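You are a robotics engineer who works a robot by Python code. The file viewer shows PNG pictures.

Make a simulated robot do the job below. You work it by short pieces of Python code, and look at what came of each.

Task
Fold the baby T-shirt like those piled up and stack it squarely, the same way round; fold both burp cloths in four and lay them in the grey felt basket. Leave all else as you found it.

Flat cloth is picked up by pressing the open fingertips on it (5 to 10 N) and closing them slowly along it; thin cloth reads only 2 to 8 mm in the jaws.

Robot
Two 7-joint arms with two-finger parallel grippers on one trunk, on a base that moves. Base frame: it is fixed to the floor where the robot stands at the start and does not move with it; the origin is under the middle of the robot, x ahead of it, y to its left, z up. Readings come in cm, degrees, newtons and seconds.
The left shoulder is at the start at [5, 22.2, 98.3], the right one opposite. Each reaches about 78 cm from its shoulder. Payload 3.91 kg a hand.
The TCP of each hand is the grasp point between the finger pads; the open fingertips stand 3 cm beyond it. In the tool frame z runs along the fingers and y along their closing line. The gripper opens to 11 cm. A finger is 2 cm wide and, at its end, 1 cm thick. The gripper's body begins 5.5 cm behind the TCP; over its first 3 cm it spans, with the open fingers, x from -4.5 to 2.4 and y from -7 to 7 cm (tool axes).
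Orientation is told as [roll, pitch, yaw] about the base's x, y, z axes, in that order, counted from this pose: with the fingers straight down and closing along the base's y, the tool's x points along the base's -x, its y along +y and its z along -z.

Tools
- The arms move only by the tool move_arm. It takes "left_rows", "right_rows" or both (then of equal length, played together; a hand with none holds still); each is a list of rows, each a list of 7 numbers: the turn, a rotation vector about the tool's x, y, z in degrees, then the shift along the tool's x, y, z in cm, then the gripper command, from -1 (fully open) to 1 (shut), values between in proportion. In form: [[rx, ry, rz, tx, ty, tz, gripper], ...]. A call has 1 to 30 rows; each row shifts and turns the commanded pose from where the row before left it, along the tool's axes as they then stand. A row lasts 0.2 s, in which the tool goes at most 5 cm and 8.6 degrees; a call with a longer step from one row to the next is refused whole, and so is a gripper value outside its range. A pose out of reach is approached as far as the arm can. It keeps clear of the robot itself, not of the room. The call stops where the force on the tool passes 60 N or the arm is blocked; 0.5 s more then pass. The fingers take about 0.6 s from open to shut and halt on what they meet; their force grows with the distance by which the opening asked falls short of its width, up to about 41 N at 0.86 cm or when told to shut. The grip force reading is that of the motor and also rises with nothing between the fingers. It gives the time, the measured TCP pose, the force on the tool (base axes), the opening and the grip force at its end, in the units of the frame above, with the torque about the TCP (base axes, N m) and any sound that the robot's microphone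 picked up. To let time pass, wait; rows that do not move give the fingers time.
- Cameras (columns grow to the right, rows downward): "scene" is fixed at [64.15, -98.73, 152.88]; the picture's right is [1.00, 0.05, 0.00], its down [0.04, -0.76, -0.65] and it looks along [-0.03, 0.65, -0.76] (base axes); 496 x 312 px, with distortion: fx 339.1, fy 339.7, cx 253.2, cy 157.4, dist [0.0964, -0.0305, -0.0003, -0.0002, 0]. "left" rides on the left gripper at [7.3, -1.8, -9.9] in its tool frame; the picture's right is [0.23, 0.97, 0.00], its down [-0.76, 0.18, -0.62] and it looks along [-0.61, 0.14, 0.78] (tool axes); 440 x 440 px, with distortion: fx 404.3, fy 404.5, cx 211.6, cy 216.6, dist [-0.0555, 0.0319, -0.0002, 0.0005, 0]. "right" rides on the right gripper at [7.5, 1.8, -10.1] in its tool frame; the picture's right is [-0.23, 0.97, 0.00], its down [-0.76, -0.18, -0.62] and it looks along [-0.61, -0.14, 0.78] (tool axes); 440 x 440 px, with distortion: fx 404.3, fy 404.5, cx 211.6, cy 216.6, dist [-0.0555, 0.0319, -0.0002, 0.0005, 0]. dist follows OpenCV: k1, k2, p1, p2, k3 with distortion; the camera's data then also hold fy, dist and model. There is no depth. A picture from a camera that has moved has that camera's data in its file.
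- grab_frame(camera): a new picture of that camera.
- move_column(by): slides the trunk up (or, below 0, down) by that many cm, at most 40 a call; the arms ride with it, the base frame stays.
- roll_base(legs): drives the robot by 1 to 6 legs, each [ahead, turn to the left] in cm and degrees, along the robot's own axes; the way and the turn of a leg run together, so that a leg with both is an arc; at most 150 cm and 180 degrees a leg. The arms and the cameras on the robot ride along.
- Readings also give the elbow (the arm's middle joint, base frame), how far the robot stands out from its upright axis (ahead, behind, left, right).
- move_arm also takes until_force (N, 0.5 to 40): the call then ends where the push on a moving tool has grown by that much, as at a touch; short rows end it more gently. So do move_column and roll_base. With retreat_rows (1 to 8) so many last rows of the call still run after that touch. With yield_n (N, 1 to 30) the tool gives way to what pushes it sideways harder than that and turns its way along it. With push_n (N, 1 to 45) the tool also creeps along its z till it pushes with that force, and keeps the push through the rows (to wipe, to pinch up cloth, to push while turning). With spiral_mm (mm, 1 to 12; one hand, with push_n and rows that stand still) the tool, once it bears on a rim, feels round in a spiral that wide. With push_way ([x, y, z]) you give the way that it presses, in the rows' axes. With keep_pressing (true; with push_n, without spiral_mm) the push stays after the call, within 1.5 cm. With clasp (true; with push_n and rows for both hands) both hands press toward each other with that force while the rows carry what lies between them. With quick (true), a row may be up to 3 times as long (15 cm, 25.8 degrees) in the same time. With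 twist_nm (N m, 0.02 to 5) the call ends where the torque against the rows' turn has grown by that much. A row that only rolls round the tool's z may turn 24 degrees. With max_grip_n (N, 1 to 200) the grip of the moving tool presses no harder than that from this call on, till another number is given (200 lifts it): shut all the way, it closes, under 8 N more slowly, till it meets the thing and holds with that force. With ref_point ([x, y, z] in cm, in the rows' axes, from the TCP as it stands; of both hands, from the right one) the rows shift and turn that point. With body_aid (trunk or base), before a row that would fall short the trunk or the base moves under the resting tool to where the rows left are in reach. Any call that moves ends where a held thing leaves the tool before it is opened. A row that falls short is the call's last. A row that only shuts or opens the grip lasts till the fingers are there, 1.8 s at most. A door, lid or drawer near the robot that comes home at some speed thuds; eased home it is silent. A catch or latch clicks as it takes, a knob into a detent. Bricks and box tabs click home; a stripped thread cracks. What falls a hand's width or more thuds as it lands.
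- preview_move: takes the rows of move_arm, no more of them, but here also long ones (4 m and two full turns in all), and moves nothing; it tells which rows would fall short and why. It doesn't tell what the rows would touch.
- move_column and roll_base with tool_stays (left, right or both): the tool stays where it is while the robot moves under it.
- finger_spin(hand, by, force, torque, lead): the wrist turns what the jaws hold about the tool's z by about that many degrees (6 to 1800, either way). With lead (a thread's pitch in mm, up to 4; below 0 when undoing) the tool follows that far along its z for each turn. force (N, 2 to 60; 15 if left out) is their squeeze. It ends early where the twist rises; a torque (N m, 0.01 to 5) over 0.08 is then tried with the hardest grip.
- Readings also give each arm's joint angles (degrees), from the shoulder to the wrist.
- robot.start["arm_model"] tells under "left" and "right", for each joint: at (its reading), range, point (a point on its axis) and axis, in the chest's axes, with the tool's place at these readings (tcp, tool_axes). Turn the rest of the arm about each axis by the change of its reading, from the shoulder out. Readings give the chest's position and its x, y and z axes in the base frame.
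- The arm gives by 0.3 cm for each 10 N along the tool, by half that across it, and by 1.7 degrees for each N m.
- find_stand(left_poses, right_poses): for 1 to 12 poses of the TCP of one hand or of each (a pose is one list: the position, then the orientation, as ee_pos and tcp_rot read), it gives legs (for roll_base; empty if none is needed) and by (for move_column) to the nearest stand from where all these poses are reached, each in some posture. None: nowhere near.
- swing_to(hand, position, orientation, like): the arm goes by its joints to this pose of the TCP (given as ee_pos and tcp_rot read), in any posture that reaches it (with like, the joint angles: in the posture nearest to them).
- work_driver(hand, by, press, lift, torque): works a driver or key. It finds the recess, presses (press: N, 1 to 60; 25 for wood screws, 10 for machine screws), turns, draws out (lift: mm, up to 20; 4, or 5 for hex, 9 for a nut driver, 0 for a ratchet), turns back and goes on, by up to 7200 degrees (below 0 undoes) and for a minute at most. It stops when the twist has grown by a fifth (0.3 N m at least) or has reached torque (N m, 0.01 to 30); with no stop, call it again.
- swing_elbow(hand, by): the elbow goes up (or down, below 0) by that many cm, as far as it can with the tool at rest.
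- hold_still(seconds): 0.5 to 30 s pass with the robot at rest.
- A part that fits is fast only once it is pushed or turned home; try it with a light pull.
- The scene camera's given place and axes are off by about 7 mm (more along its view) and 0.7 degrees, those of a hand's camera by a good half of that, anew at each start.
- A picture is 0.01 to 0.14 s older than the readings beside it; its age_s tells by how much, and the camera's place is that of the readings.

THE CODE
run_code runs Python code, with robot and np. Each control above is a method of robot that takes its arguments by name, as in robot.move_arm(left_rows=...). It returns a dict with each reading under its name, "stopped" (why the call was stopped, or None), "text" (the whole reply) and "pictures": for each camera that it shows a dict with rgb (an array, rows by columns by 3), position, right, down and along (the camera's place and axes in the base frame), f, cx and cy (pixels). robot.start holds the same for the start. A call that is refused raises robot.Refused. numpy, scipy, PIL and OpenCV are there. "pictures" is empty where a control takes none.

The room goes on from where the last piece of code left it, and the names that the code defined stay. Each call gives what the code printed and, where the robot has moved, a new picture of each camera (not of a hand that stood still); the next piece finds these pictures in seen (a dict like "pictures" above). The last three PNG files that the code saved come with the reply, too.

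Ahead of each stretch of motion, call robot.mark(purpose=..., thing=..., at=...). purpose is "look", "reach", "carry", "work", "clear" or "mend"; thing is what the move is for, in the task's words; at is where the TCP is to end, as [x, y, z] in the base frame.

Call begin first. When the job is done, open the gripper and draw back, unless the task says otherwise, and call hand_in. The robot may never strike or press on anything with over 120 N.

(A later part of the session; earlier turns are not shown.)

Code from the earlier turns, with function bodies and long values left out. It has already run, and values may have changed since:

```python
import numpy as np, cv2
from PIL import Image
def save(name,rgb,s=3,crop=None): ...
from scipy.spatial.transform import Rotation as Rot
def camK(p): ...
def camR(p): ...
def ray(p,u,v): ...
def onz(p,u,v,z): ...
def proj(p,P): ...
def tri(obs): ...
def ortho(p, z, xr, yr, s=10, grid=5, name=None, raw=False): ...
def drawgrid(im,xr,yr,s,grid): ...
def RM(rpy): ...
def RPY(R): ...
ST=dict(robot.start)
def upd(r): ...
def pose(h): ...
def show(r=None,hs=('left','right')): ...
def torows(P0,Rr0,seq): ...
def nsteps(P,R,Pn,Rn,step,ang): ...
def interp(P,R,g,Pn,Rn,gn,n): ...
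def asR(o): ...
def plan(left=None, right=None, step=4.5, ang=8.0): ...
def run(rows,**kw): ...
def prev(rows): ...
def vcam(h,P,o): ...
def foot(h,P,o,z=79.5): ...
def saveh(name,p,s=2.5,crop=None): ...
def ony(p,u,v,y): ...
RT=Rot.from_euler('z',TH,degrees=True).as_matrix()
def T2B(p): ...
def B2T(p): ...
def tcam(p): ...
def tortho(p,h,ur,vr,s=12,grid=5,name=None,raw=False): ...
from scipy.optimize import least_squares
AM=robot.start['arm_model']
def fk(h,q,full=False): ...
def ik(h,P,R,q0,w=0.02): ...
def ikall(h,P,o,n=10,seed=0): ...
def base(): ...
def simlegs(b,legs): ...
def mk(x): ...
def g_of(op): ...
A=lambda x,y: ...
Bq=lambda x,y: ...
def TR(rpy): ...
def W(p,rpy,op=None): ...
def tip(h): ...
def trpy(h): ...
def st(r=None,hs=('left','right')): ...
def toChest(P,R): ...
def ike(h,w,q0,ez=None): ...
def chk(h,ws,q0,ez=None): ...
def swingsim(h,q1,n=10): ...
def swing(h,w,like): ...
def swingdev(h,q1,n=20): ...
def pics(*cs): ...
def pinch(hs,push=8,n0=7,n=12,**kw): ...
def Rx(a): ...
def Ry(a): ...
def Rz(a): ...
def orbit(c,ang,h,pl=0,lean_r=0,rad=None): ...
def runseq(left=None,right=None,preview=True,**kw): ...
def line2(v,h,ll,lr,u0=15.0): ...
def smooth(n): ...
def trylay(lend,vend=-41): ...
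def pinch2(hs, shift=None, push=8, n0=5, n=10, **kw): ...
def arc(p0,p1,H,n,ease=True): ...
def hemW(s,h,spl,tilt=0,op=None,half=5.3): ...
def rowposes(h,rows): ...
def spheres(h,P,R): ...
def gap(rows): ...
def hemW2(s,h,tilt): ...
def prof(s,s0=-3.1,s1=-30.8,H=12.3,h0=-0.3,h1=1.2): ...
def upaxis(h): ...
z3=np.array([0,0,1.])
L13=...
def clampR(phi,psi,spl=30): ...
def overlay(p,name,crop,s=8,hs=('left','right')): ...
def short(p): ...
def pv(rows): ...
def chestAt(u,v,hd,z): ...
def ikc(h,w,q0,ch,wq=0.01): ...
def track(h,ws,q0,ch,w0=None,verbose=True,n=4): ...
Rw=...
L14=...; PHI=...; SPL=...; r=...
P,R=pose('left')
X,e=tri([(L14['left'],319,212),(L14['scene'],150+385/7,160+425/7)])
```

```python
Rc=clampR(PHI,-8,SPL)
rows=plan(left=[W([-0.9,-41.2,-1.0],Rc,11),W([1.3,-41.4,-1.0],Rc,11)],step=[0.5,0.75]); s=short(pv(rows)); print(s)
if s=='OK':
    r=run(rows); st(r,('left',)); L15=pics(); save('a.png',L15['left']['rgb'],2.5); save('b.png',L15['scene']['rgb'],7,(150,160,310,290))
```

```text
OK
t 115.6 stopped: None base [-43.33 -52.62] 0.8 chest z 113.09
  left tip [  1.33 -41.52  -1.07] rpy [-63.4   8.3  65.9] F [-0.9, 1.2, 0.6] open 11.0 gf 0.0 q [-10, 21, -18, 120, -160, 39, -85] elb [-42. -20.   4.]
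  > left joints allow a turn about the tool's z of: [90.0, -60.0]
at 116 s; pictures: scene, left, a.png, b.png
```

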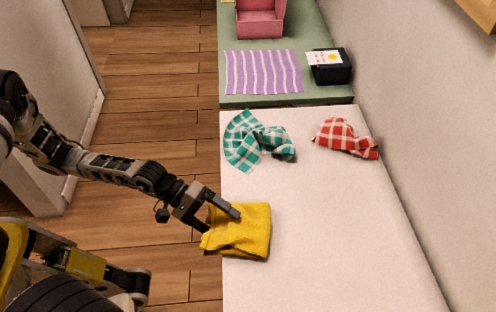

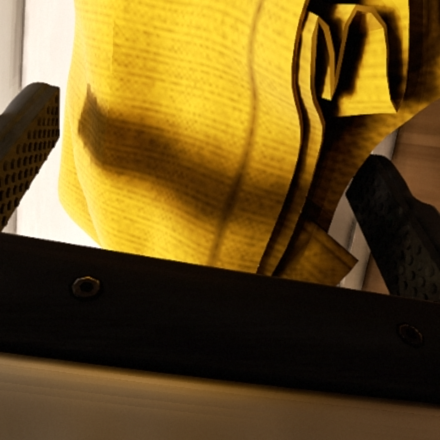

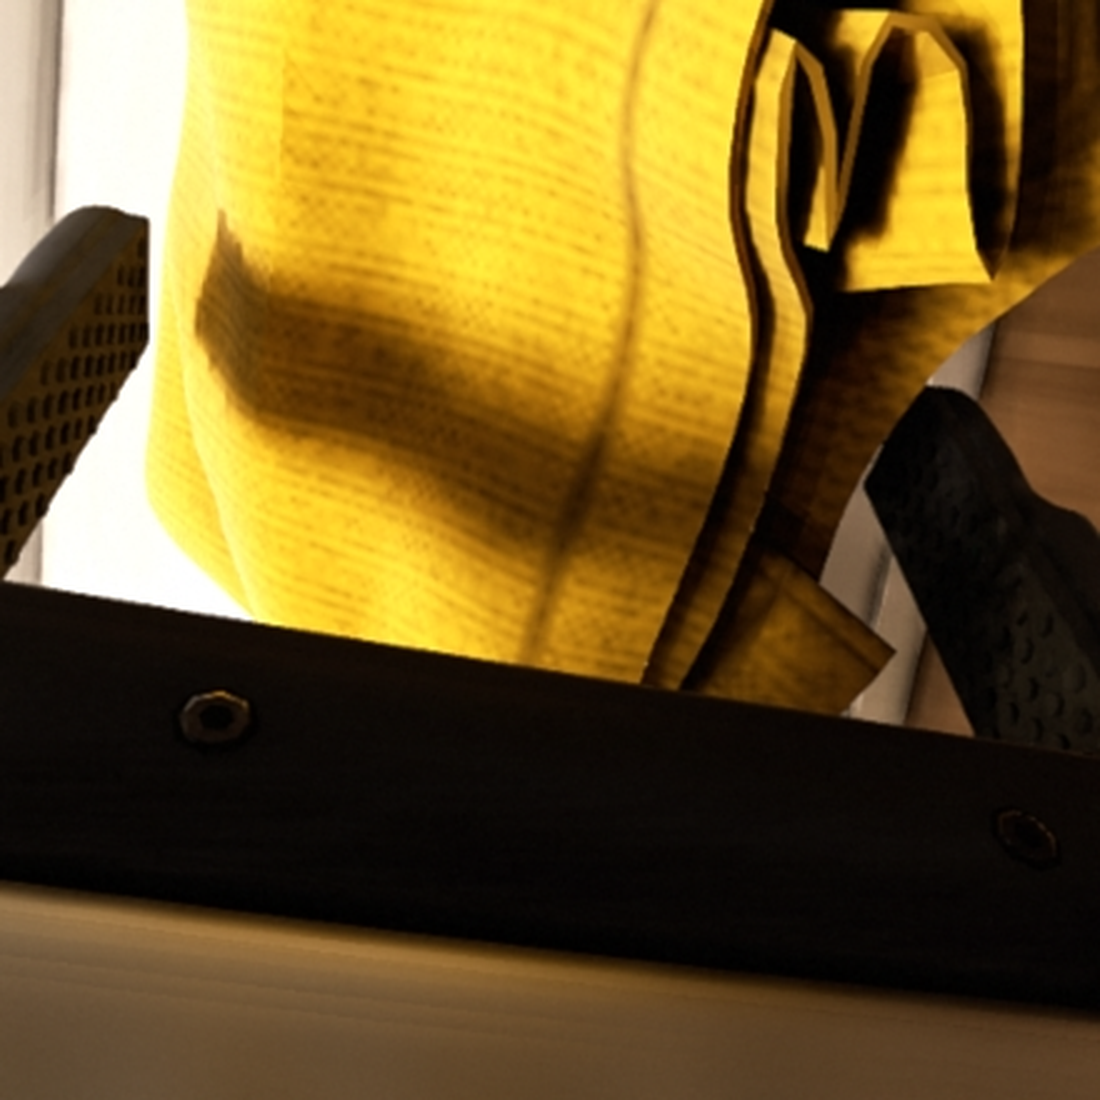

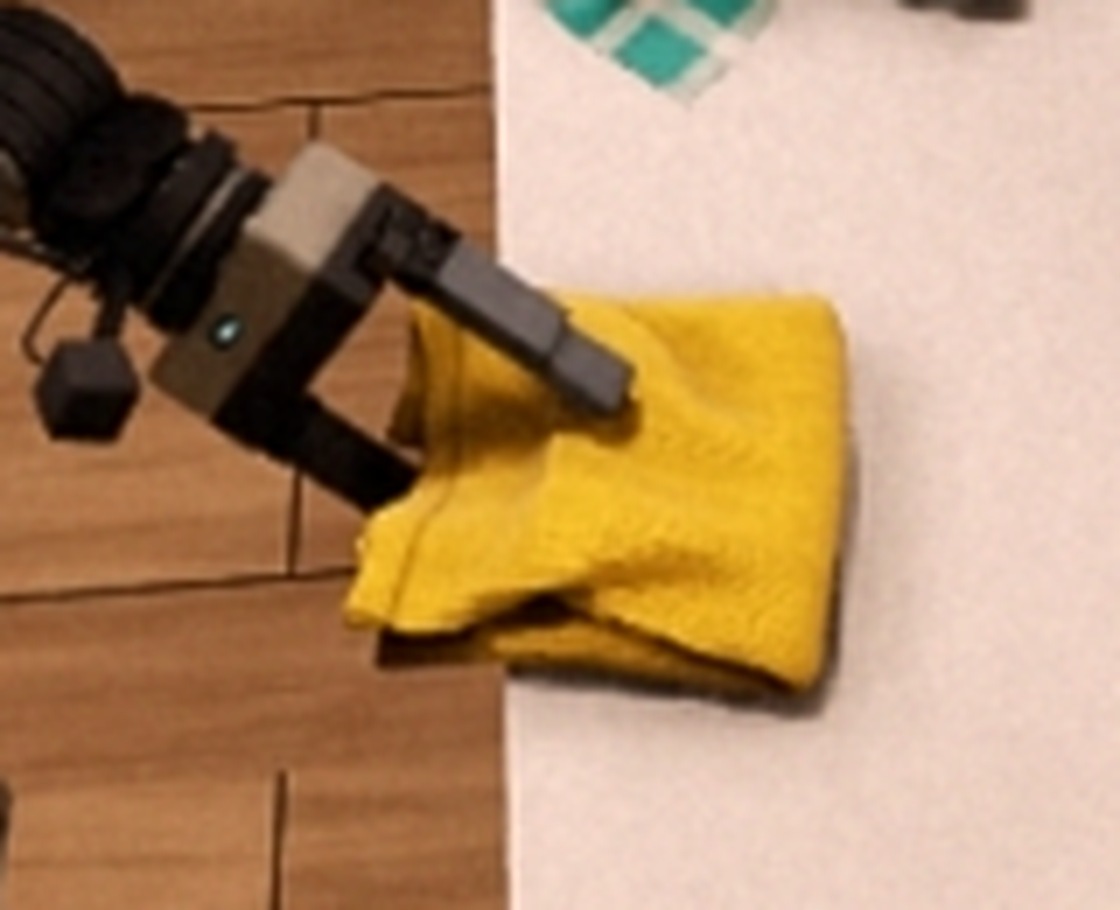

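```python
nup=RT.T@Rc[:,1]; nup=nup*np.sign(nup[2]); print(nup)
def lowW(u,h,op,v=-41.05): return W(np.array([u,v,h])+nup*op/2,Rc,op)
rows=plan(left=[lowW(-1.2,-4.3,9.5),lowW(-2.1,-2.4,7),lowW(-2.1,-1.2,5.5),lowW(-0.9,-0.4,4.2)],step=0.4); s=short(pv(rows)); print(s,len(rows['left_rows']))
if s=='OK':
    robot.mark(purpose='work',thing='folded baby T-shirt',at=[float(x) for x in lowW(-0.7,0.1,0.5)[0]])
    r=run(rows); st(r,('left',)); L15=pics(); save('a.png',L15['left']['rgb'],2)
```

```text
[ 0.46 -0.07  0.88]
OK 13
t 118.5 stopped: None base [-43.33 -52.62] 0.8 chest z 113.09
  left tip [  0.06 -41.12   1.38] rpy [-63.3   8.3  65.9] F [-0.7, 0.7, 1.4] open 4.21 gf 0.1 q [-12, 22, -17, 126, -160, 44, -83] elb [-43. -20.   4.]
  > left joints allow a turn about the tool's z of: [100.0, -60.0]
at 119 s; pictures: scene, left, a.png
```

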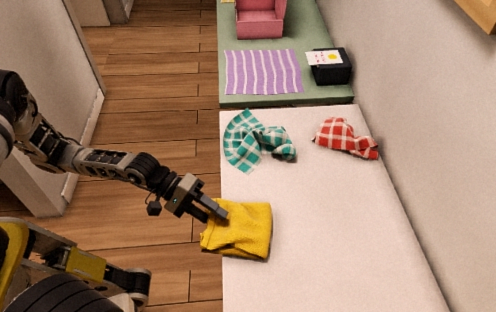

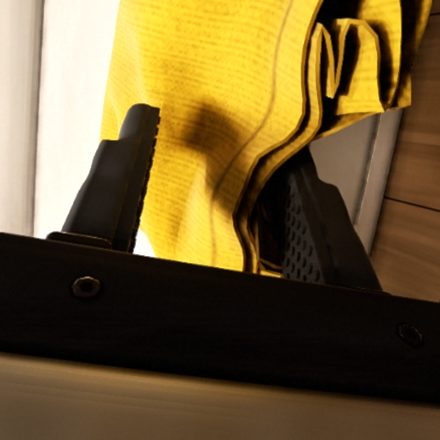

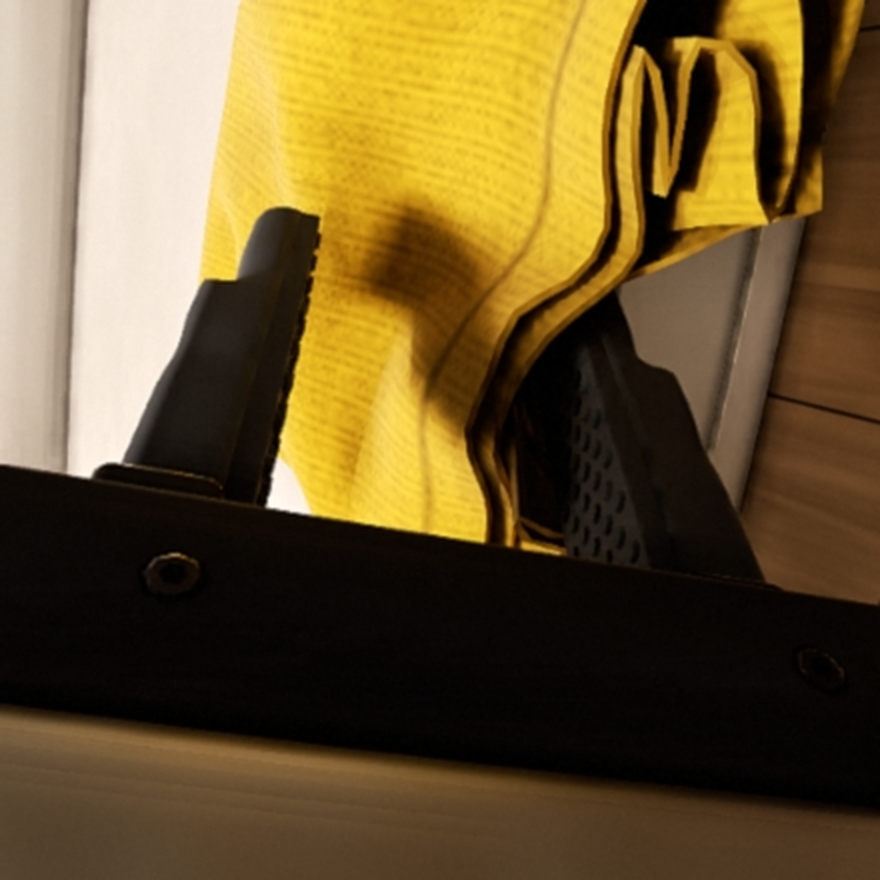

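```python
rows=plan(left=[lowW(-0.7,0.3,3.0),lowW(-0.4,0.45,1.5),W([-0.25,-41.1,0.75],Rc,0),W([-0.25,-41.1,0.75],Rc,0)],step=0.2); s=short(pv(rows)); print(s,len(rows['left_rows']))
r=run(rows); st(r,('left',)); L16=pics(); save('a.png',L16['left']['rgb'],2)
Lw=[W([0.3,-41.2,4],clampR(-52,-8,SPL)),W([3.5,-41.7,9.5],clampR(-30,-8,SPL)),W([7.5,-42.5,14],clampR(-8,-8,SPL)),W([7,-45,21],clampR(0,5,SPL))]
rows=plan(left=Lw,step=1.8,ang=6); s=short(pv(rows)); print(s,len(rows['left_rows']))
if s=='OK' and ST['left_opening']>0.15:
    robot.mark(purpose='carry',thing='folded baby T-shirt',at=[float(x) for x in T2B([13,-84,8])])
    r=run(rows); st(r,('left',)); L17=pics(); save('b.png',L17['scene']['rgb'],6,(170,110,350,290))
```

```text
OK 9
t 120.4 stopped: None base [-43.33 -52.62] 0.8 chest z 113.09
  left tip [ -0.25 -41.17   0.79] rpy [-62.9   8.5  65.9] F [-0.3, 0.1, 2.0] open 0.55 gf 5.0 q [-12, 22, -17, 126, -160, 43, -83] elb [-43. -20.   4.]
  > left joints allow a turn about the tool's z of: [90.0, -60.0]
OK 17
t 124.2 stopped: None base [-43.34 -52.62] 0.8 chest z 113.16
  left tip [  6.91 -44.9   21.09] rpy [-0.1 18.3 95.3] F [0.6, -1.0, -0.3] open 0.55 gf 4.0 q [76, 21, -48, 82, -100, 108, -30] elb [-11. -21.  27.]
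  > left joints allow a turn about the tool's z of: [140.0, -200.0]
at 124 s; pictures: scene, left, a.png, b.png
```

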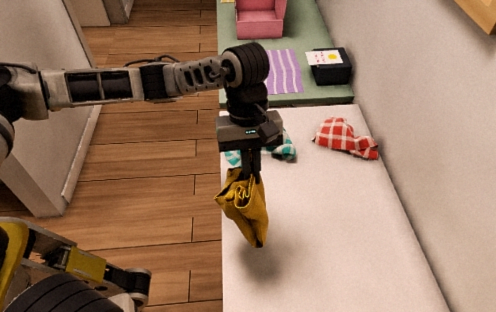

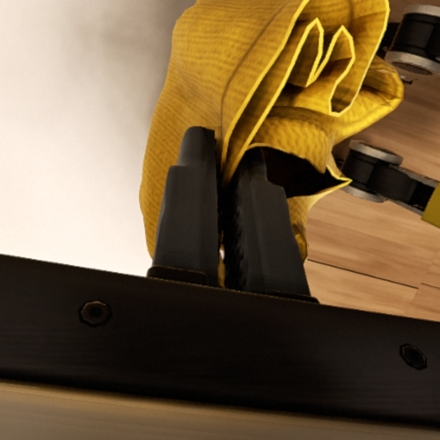

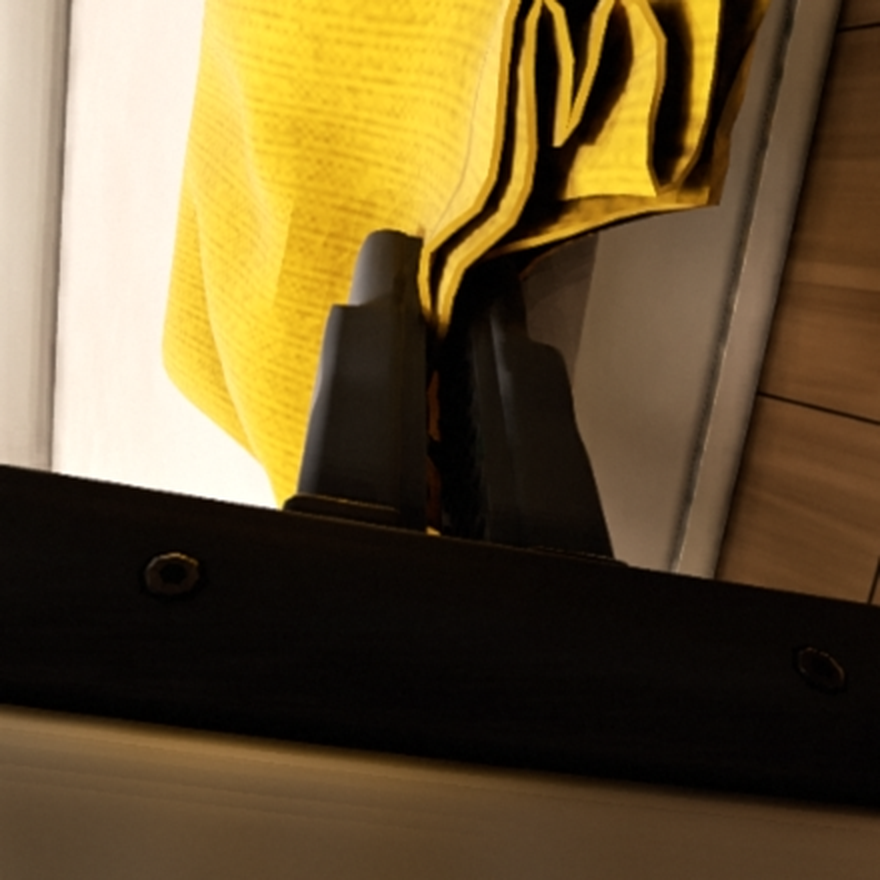

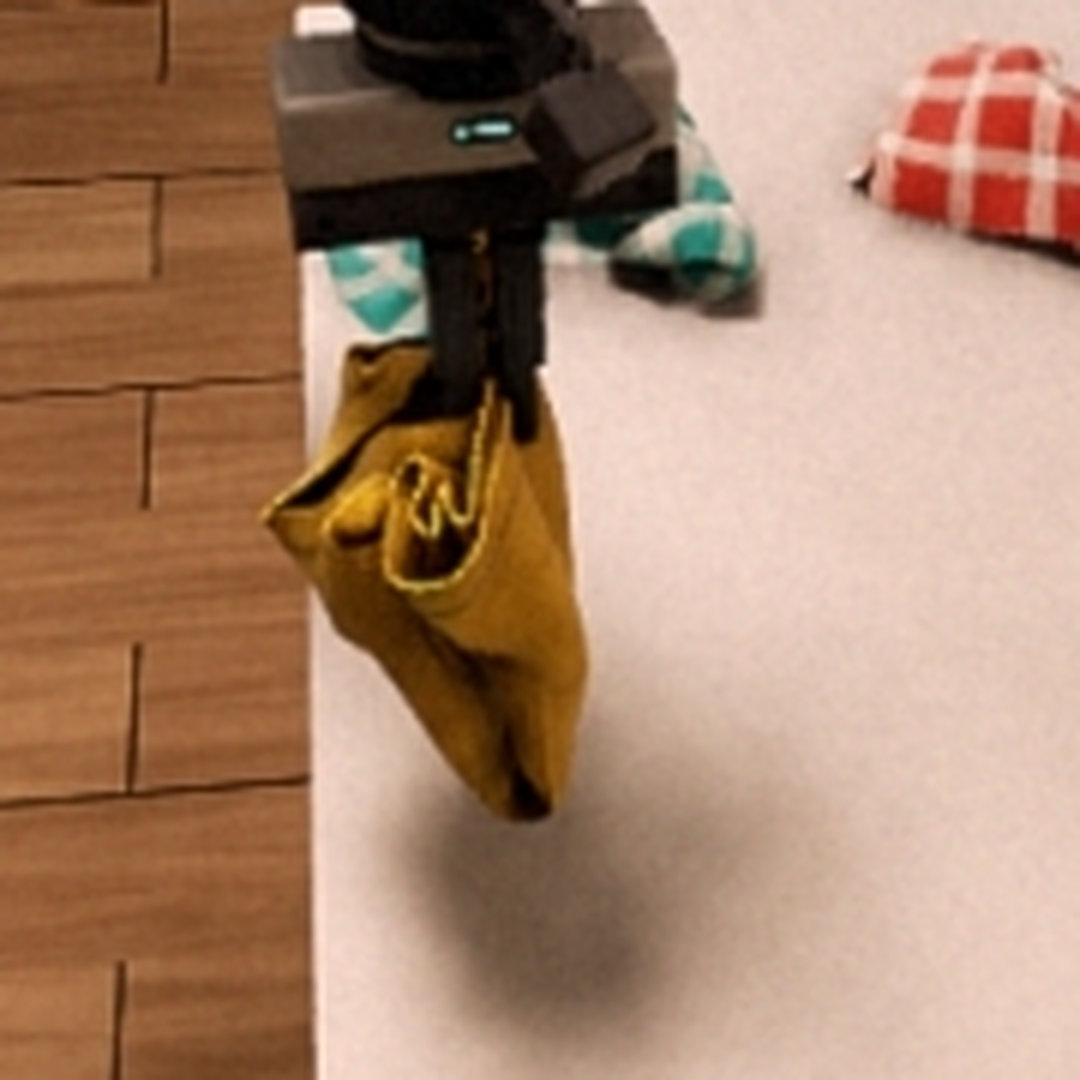

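```python
robot.mark(purpose='carry',thing='folded baby T-shirt',at=[float(x) for x in T2B([13,-84,8])])
r=upd(robot.roll_base(legs=[[17,-36]])); st(r)
Rw=[W([-5,-100,17],RT@Rz(20)@Ry(-35)@RM([0,0,0]),11)]
print('R',short(pv(plan(right=Rw))))
Lw=[W([12.7,-93,20.5],clampR(15,87,SPL))]
rows=plan(left=Lw,right=Rw,ang=6); print(short(pv(rows)),len(rows['left_rows'])); gap(rows)
```

```text
t 127.0 stopped: None base [-27.33 -57.51] -35.6 chest z 113.16
  left tip [ 17.66 -81.26  21.04] rpy [-0.1 18.4 58.9] F [-2.1, 0.1, -2.0] open 0.55 gf 4.6 q [76, 21, -48, 82, -100, 108, -31] elb [ 18. -51.  27.]
  right tip [-12.89 -97.44  24.97] rpy [ -0.2   0.1 -21.5] F [0.9, 3.4, 2.6] open 10.96 gf 0.2 q [140, 57, -119, 118, -61, 92, -140] elb [ -41. -105.   45.]
R right hand would fall short: row 6, 7 (row 6: joint 7 at its end (1 is at the shoulder); short by 1.5 cm and 7.0 degrees; another posture of the arm reaches the last pose; wit
right hand would fall short: row 15, 16, 17, 18, 19, 20 (row 15: joint 7 at its end (1 is at the shoulder); short by 0.4 cm and 2.0 degrees; another posture of the arm reaches 20
hand gap 12.6 (row 20), wall 17.8
at 127 s; pictures: scene, right, left
```

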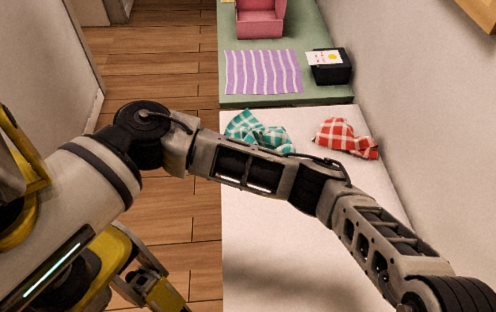

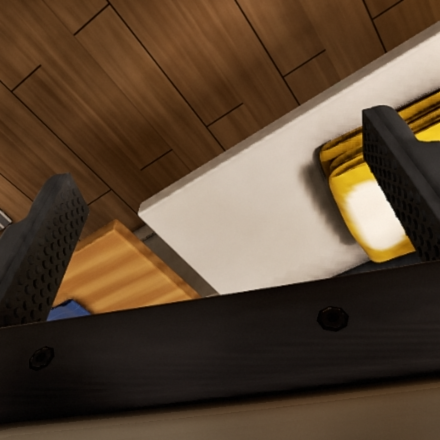

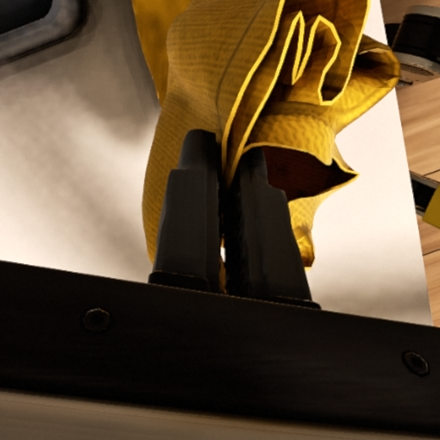

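```python
Lw=[W([12.7,-92,20.5],clampR(15,87,SPL))]
for pos,yw,pt in[([-5,-93,19],8,-32),([-5,-90,19],0,-32),([-6,-88,19],-5,-30)]:
    Rw=[W(pos,RT@Rz(yw)@Ry(pt)@RM([0,0,0]),11)]
    rows=plan(left=Lw,right=Rw,ang=6); s=short(pv(rows)); print(pos,s); g,w=gap(rows)
    if s=='OK' and g>2:
        r=run(rows); st(r); L18=pics(); saveh('a.png',L18['right'],2.5); break
```

```text
[-5, -93, 19] OK
hand gap 10.6 (row 20), wall 17.8
t 133.0 stopped: None base [-27.32 -57.52] -35.6 chest z 113.16
  left tip [ 12.7  -92.05  20.49] rpy [  15.7   17.3 -178. ] F [-2.2, 1.3, 1.1] open 0.39 gf 40.9 q [85, 2, -66, 79, -122, 102, 102] elb [ 13. -60.  30.]
  right tip [ -4.98 -93.01  18.99] rpy [  0.2 -32.1   7.6] F [2.3, 2.9, 1.1] open 10.96 gf 0.0 q [127, 67, -118, 135, -88, 56, -154] elb [ -43. -107.   40.]
  > left joints allow a turn about the tool's z of: [280.0, -80.0]
  > right joints allow a turn about the tool's z of: [320.0, -10.0]
at 133 s; pictures: scene, right, left, a.png
```

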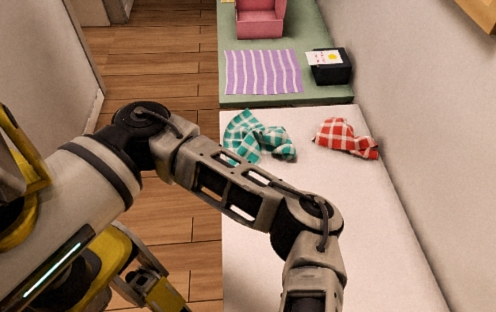

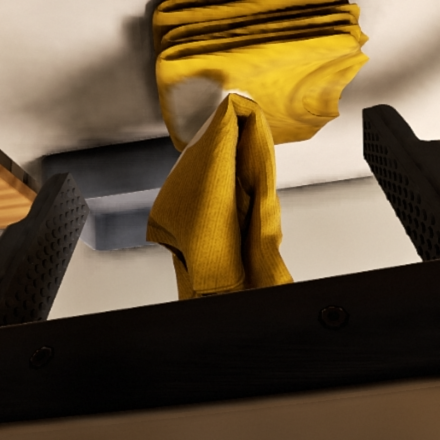

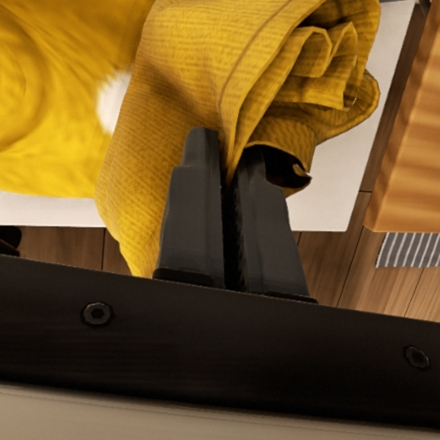

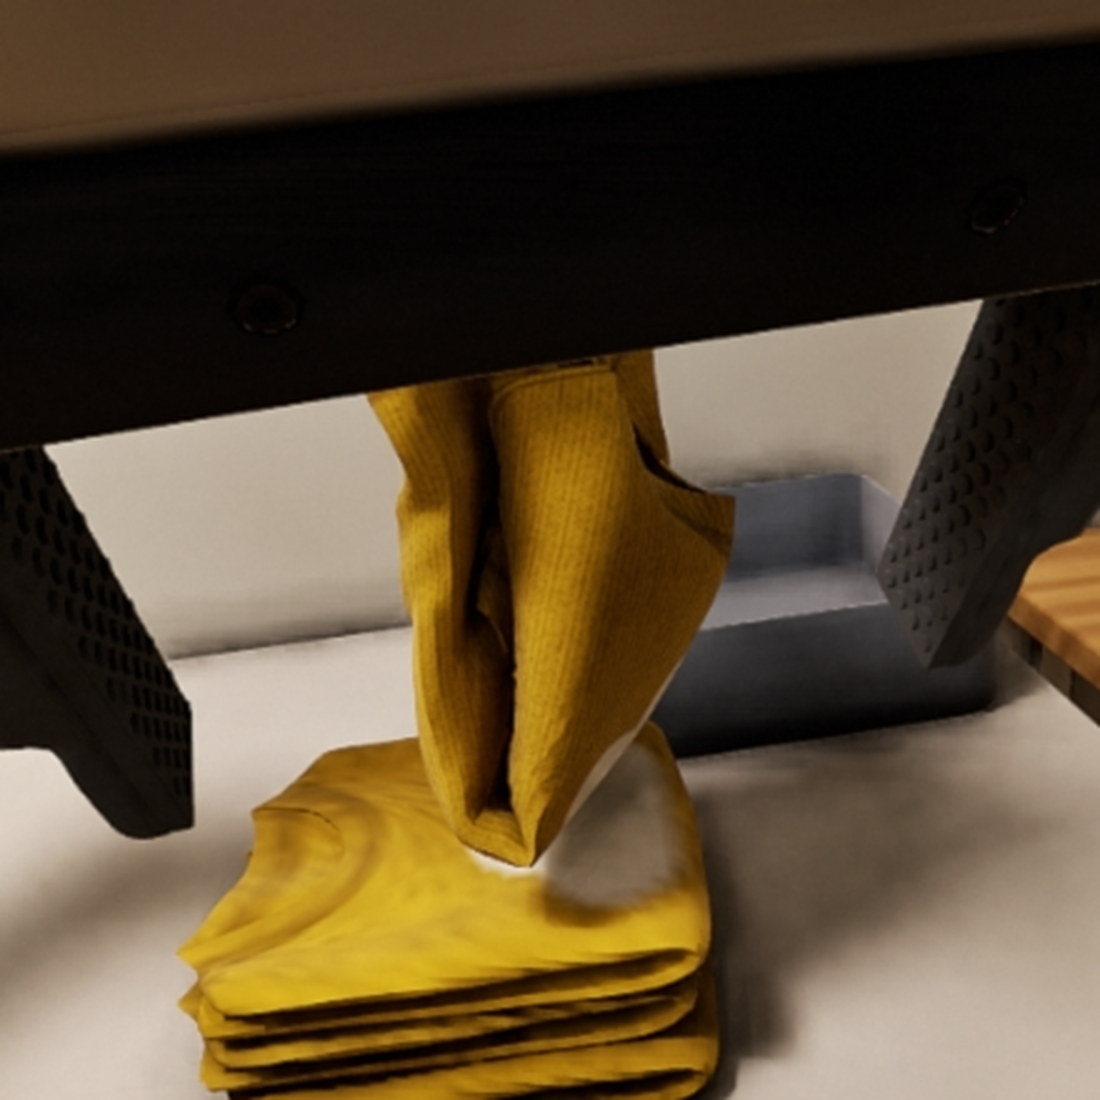

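```python
def onu(p,u,v,U):
    q=tcam(p); d=ray(q,u,v); o=q['position']; return o+d*(U-o[0])/d[0]
def onh(p,u,v,H): return onz(tcam(p),u,v,H)
pr=L18['right']; f=lambda x,y:(439-x/2.5,439-y/2.5)
print('cam',tcam(pr)['position'])
for U in(5,6,7): print('low corner',onu(pr,*f(530,865),U),onu(pr,*f(470,845),U),'collar tip',onu(pr,*f(735,497),U+3))
for nm,x,y in[('fold near',703,945),('shoulder near',205,985),('collar near',178,952),('collar far',250,810),('fold far',650,722),('shoulder far',330,750)]:
    print(nm,[onh(pr,*f(x,y),H)[:2] for H in(4.0,4.7,5.4)])
tortho(L18['left'],4.7,(0,28),(-106,-76),30,2,'a.png');
```

```text
cam [-18.3  -93.11  26.16]
low corner [  5.   -91.31   8.89] [  5.   -89.79   9.82] collar tip [  8.   -98.28  17.67]
low corner [  6.   -91.23   8.15] [  6.   -89.64   9.11] collar tip [  9.   -98.48  17.35]
low corner [  7.   -91.15   7.41] [  7.   -89.5    8.41] collar tip [ 10.   -98.67  17.02]
fold near [array([  6.42, -96.04]), array([  5.64, -95.94]), array([  4.85, -95.85])]
shoulder near [array([  7.73, -80.22]), array([  6.91, -80.63]), array([  6.09, -81.03])]
collar near [array([  9.51, -78.81]), array([  8.63, -79.26]), array([  7.75, -79.71])]
collar far [array([ 17.78, -79.33]), array([ 16.64, -79.76]), array([ 15.5, -80.2])]
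fold far [array([ 20.4, -96.3]), array([ 19.18, -96.2 ]), array([ 17.96, -96.1 ])]
shoulder far [array([ 21.88, -82.  ]), array([ 20.61, -82.35]), array([ 19.34, -82.7 ])]
at 133 s; pictures: a.png
```

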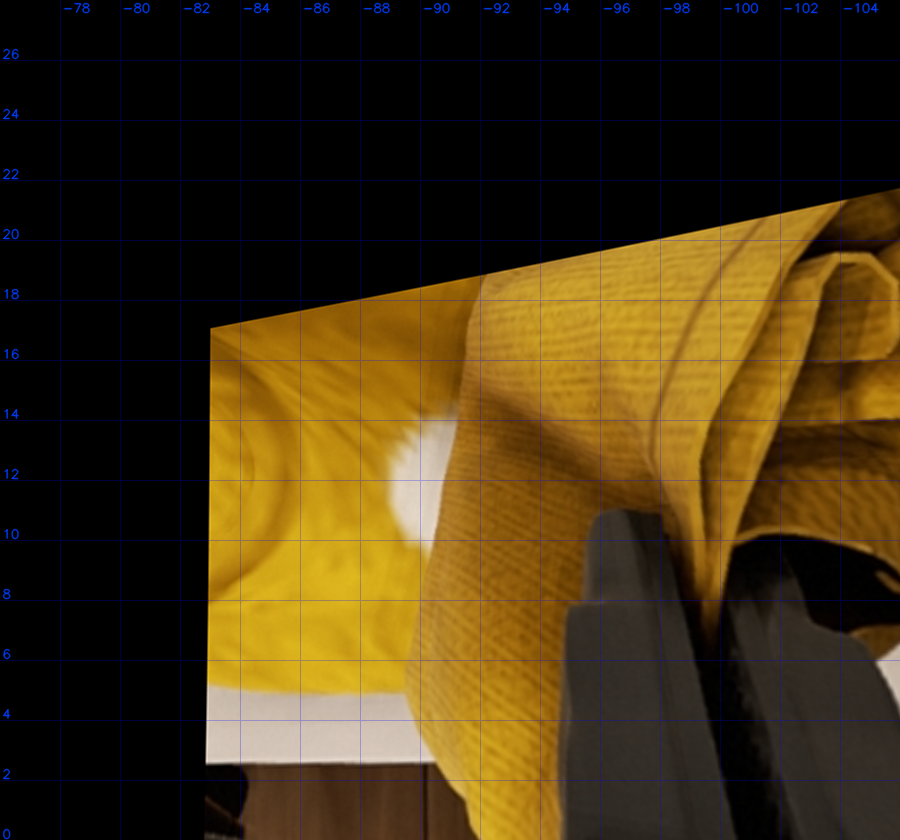

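```python
Lw=[W([12.6,-93.4,20.1],clampR(18,86,SPL)),W([12.6,-95,19.3],clampR(21,86,SPL)),W([12.6,-96,18.4],clampR(24,85.5,SPL)),W([12.6,-96,17.6],clampR(26,85,SPL))]
for a in np.linspace(84,6,16):
    rad=12.0-0.5*np.sin(np.radians(2*a)); t=(90-a)/84
    Lw.append(W([12.6+0.3*t,-96+rad*np.cos(np.radians(a)),5.6+rad*np.sin(np.radians(a))],clampR(26+38*t,85,SPL)))
r=runseq(left=Lw)
if r:
    st(r); L19=pics(); saveh('a.png',L19['right'],2.5); tortho(L19['right'],6,(0,28),(-104,-74),30,2,'b.png');
```

```text
20 rows: every row is in reach
t 139.5 stopped: None base [-27.32 -57.52] -35.6 chest z 113.19
  left tip [ 12.97 -84.1    6.87] rpy [  65.     7.9 -168.8] F [-2.3, -0.4, 0.0] open 0.35 gf 40.5 q [29, 37, -53, 119, -163, 43, 113] elb [ 10. -36.  11.]
  right tip [ -4.98 -93.01  19.01] rpy [  0.2 -32.1   7.6] F [3.7, 4.7, 1.7] open 10.96 gf 0.2 q [127, 67, -118, 135, -88, 56, -154] elb [ -43. -107.   40.]
  > left joints allow a turn about the tool's z of: [280.0, -110.0]
at 140 s; pictures: scene, left, a.png, b.png
```

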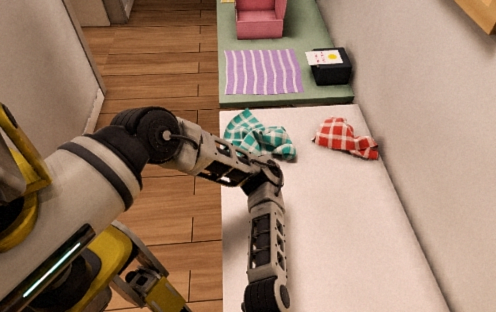

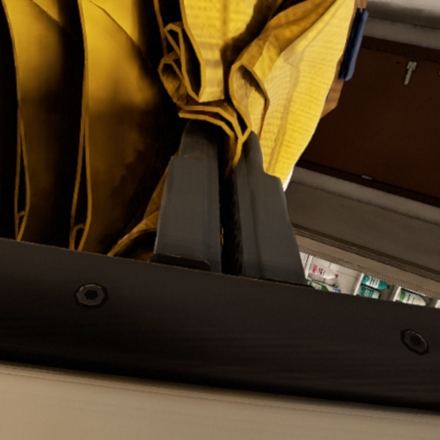

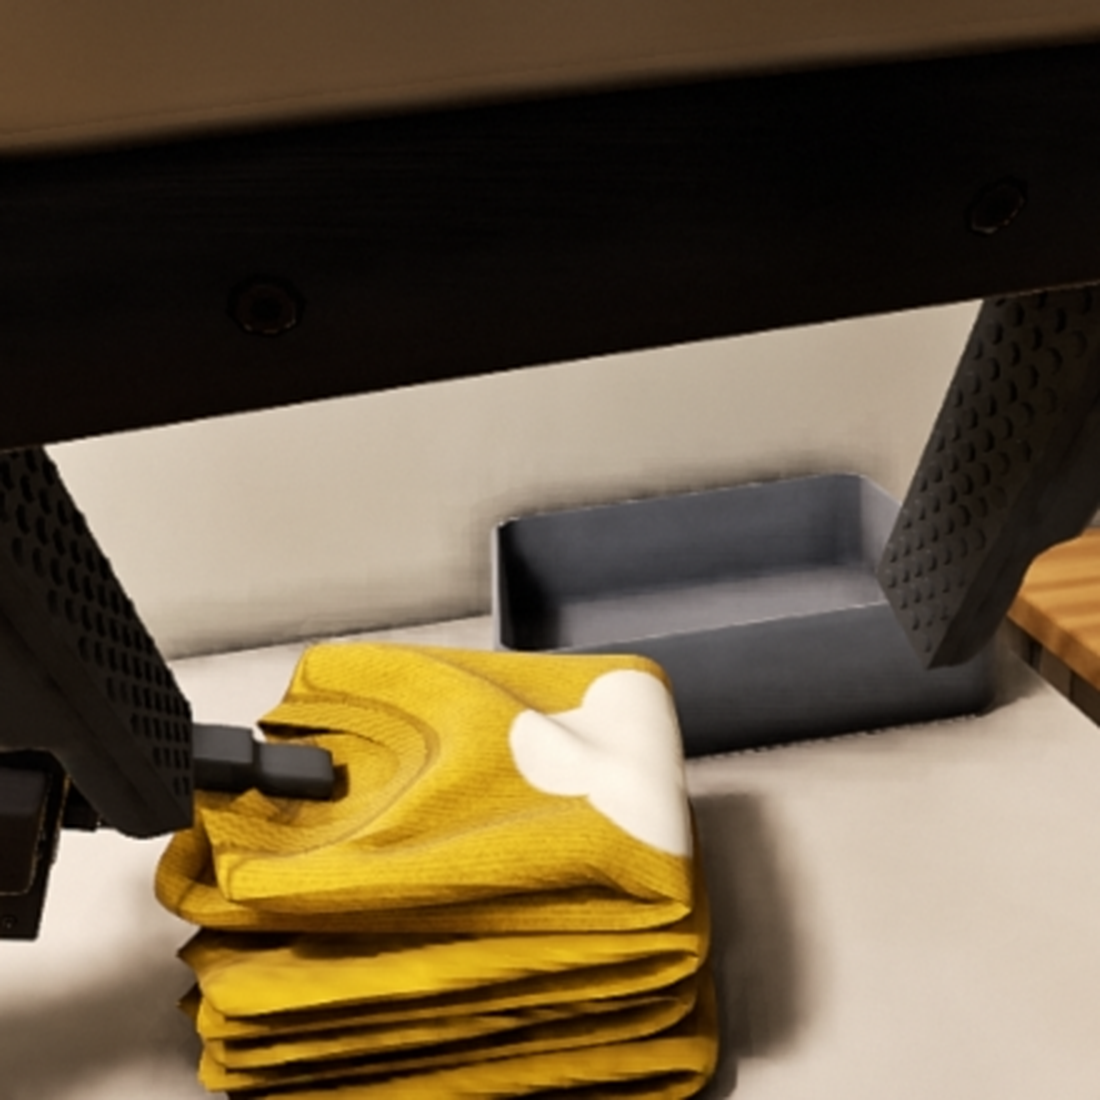

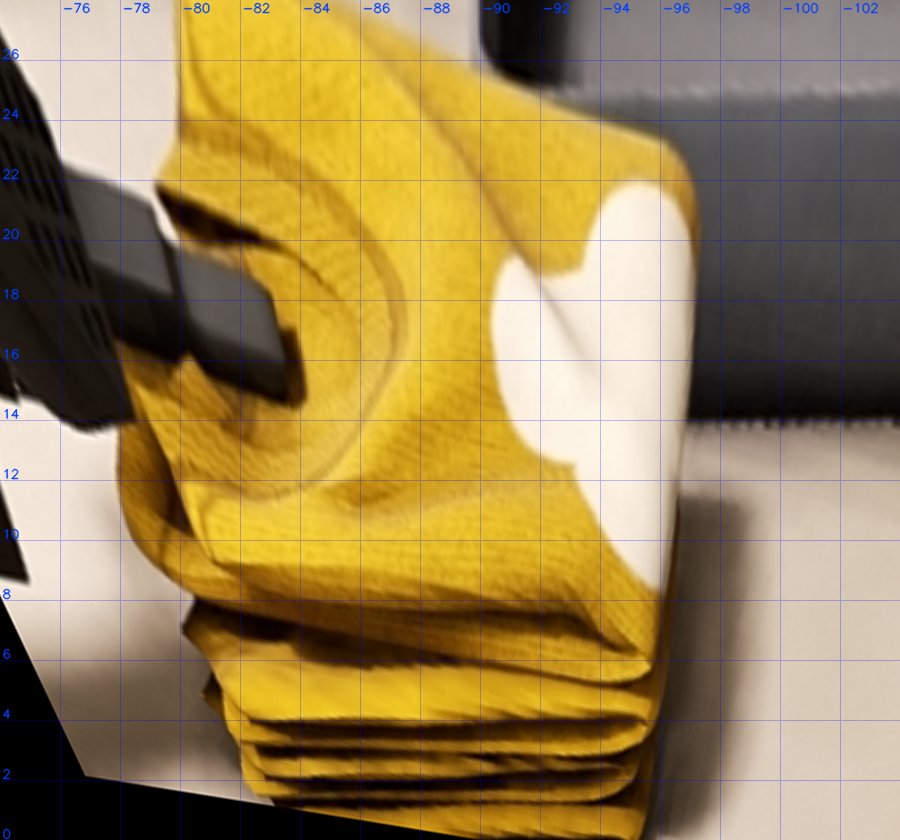

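```python
R=pose('left')[1]; t=tip('left'); u=upaxis('left'); d=RT.T@R[:,2]; dh=np.array([d[0],d[1],0]); dh/=np.linalg.norm(dh)
Lw=[W(t+u*0.6-z3*0.3,R,2.4),W(t+u*0.6-z3*0.45-dh*3,R,2.6),W(t+u*0.6-z3*0.3-dh*7,R,2.6),W([12,-72,16],clampR(35,80,10),4)]
rows=plan(left=Lw,step=[0.15,0.8,1.4,3]); s=short(pv(rows)); print(s)
if s=='OK':
    robot.mark(purpose='clear',thing='folded baby T-shirt',at=[float(x) for x in Lw[-1][0]])
    r=run(rows); st(r); L20=pics(); saveh('a.png',L20['right'],2.5)
```

```text
OK
t 142.9 stopped: None base [-27.32 -57.52] -35.6 chest z 113.13
  left tip [ 12.06 -71.92  15.96] rpy [ 35.3   8.3 175.8] F [-1.9, -2.4, -1.6] open 4.02 gf 0.0 q [53, 52, -44, 134, -111, 82, 98] elb [ 16. -33.  22.]
  right tip [ -4.99 -93.01  19.02] rpy [  0.2 -32.1   7.6] F [2.5, 4.9, 0.4] open 10.96 gf 0.0 q [127, 67, -118, 135, -88, 56, -154] elb [ -43. -107.   40.]
  > left joints allow a turn about the tool's z of: [270.0, -90.0]
at 143 s; pictures: scene, left, a.png
```

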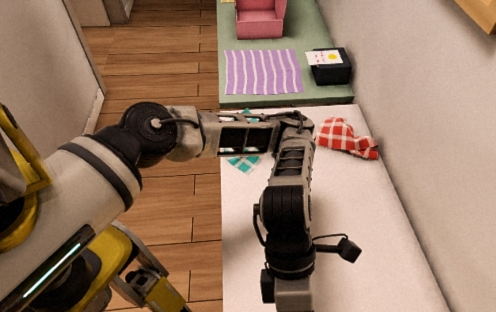

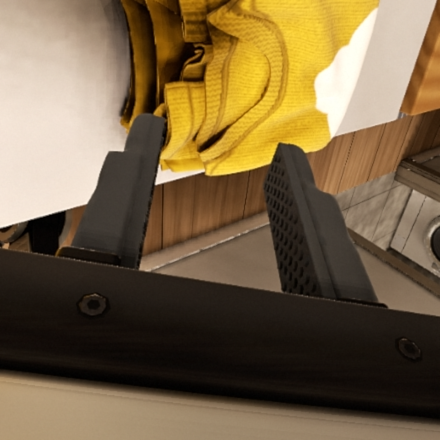

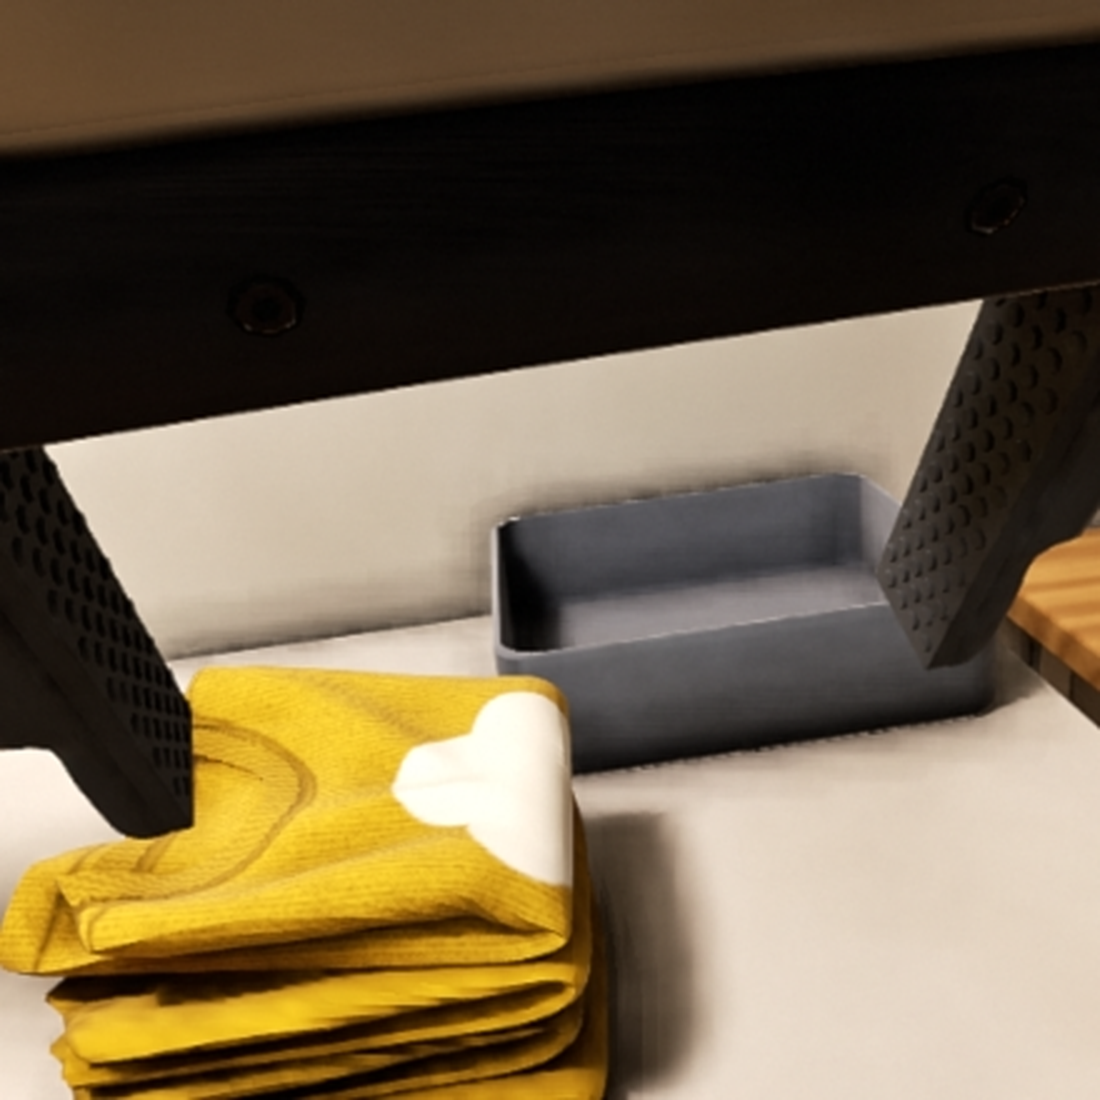

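```python
pr2=L20['right']
for nm,a_,b_,H in[('fold near',(700,950),(574,985),4.7),('shoulder near',(225,1015),(90,1062),4.4),('collar near',(178,952),(47,997),4.7),('low collar',(178,1000),(50,1048),2.9)]:
    print(nm,onh(pr,*f(*a_),H),onh(pr2,*f(*b_),H))
a=tortho(L18['right'],4.7,(-2,26),(-100,-72),20,2); b=tortho(pr2,4.7,(-2,26),(-100,-72),20,2)
Image.fromarray(np.hstack([a,b])).save('a.png')
tortho(L20['left'],7,(0,26),(-100,-70),30,2,'b.png');
```

```text
fold near [  5.45 -95.82   4.7 ] [  4.82 -92.03   4.7 ]
shoulder near [  5.84 -81.45   4.4 ] [  4.71 -77.79   4.4 ]
collar near [  8.63 -79.26   4.7 ] [  7.35 -75.49   4.7 ]
low collar [  8.48 -78.83   2.9 ] [  7.11 -75.13   2.9 ]
at 143 s; pictures: a.png, b.png
```

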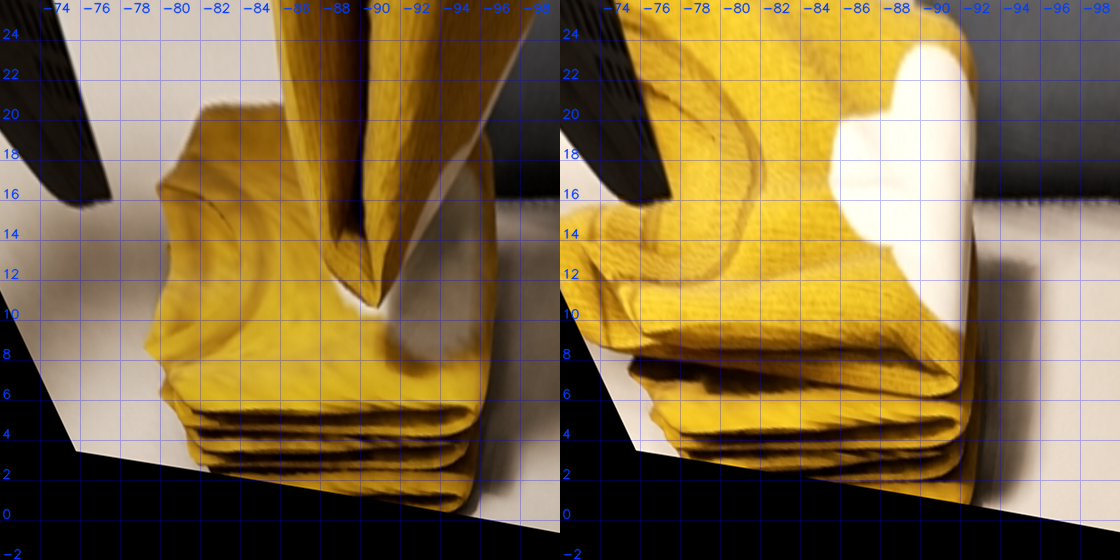

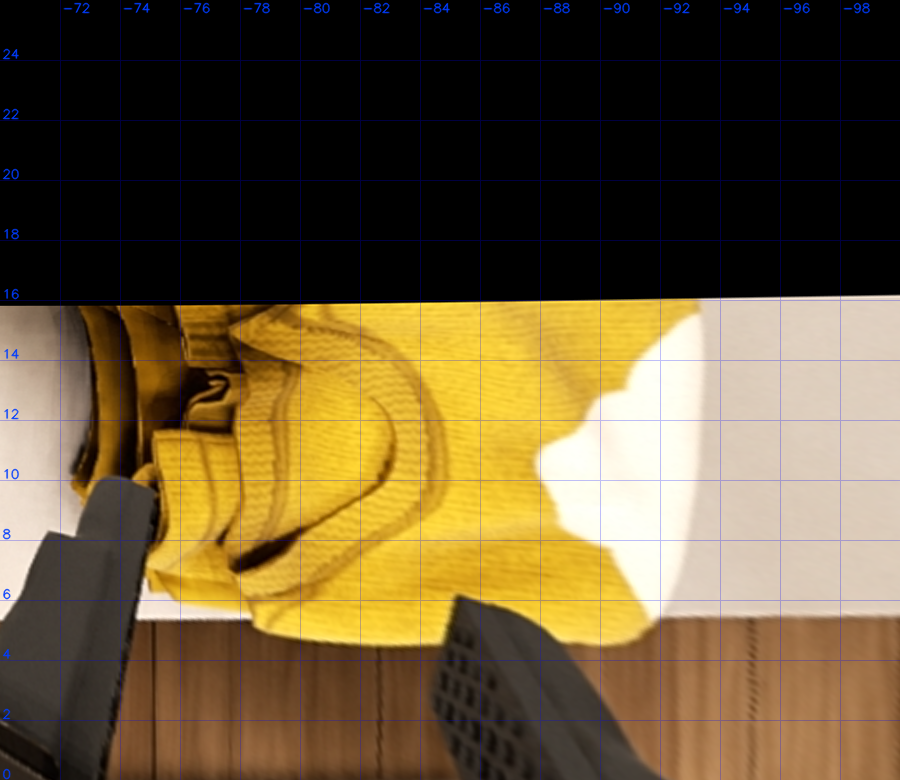

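```python
Rp=RT@Rz(-2)@Rx(-50)@RM([0,0,90])
Lw=[W([11.6,-69.5,6],RT@Rz(-2)@Rx(-46)@RM([0,0,100]),6.4),W([11.6,-72,1.4],Rp,6.4),W([11.8,-74,1.3],Rp,6.4),W([12.8,-78.0,1.3],Rp,6.4)]
rows=plan(left=Lw,step=[3,1.8,0.8,0.45]); s=short(pv(rows)); print(s,len(rows['left_rows'])); gap(rows)
if s=='OK':
    robot.mark(purpose='mend',thing='pile of T-shirts',at=[float(x) for x in Lw[-1][0]])
    r=run(rows); st(r,('left',)); L21=pics()
    a=tortho(L18['right'],4.7,(-2,26),(-100,-72),20,2); b=tortho(L21['right'],4.7,(-2,26),(-100,-72),20,2)
    Image.fromarray(np.hstack([a,b])).save('a.png')
```

```text
OK 26
hand gap 20.7 (row 1), wall 23.0
t 148.5 stopped: None base [-27.32 -57.51] -35.6 chest z 113.09
  left tip [ 12.63 -78.1    1.32] rpy [ 0.6 50.4 88.2] F [-2.6, 1.4, 0.2] open 6.4 gf 0.1 q [38, 51, -63, 115, -124, 39, 1] elb [ 13. -32.  17.]
  > left joints allow a turn about the tool's z of: [240.0, -210.0]
at 149 s; pictures: scene, left, a.png
```

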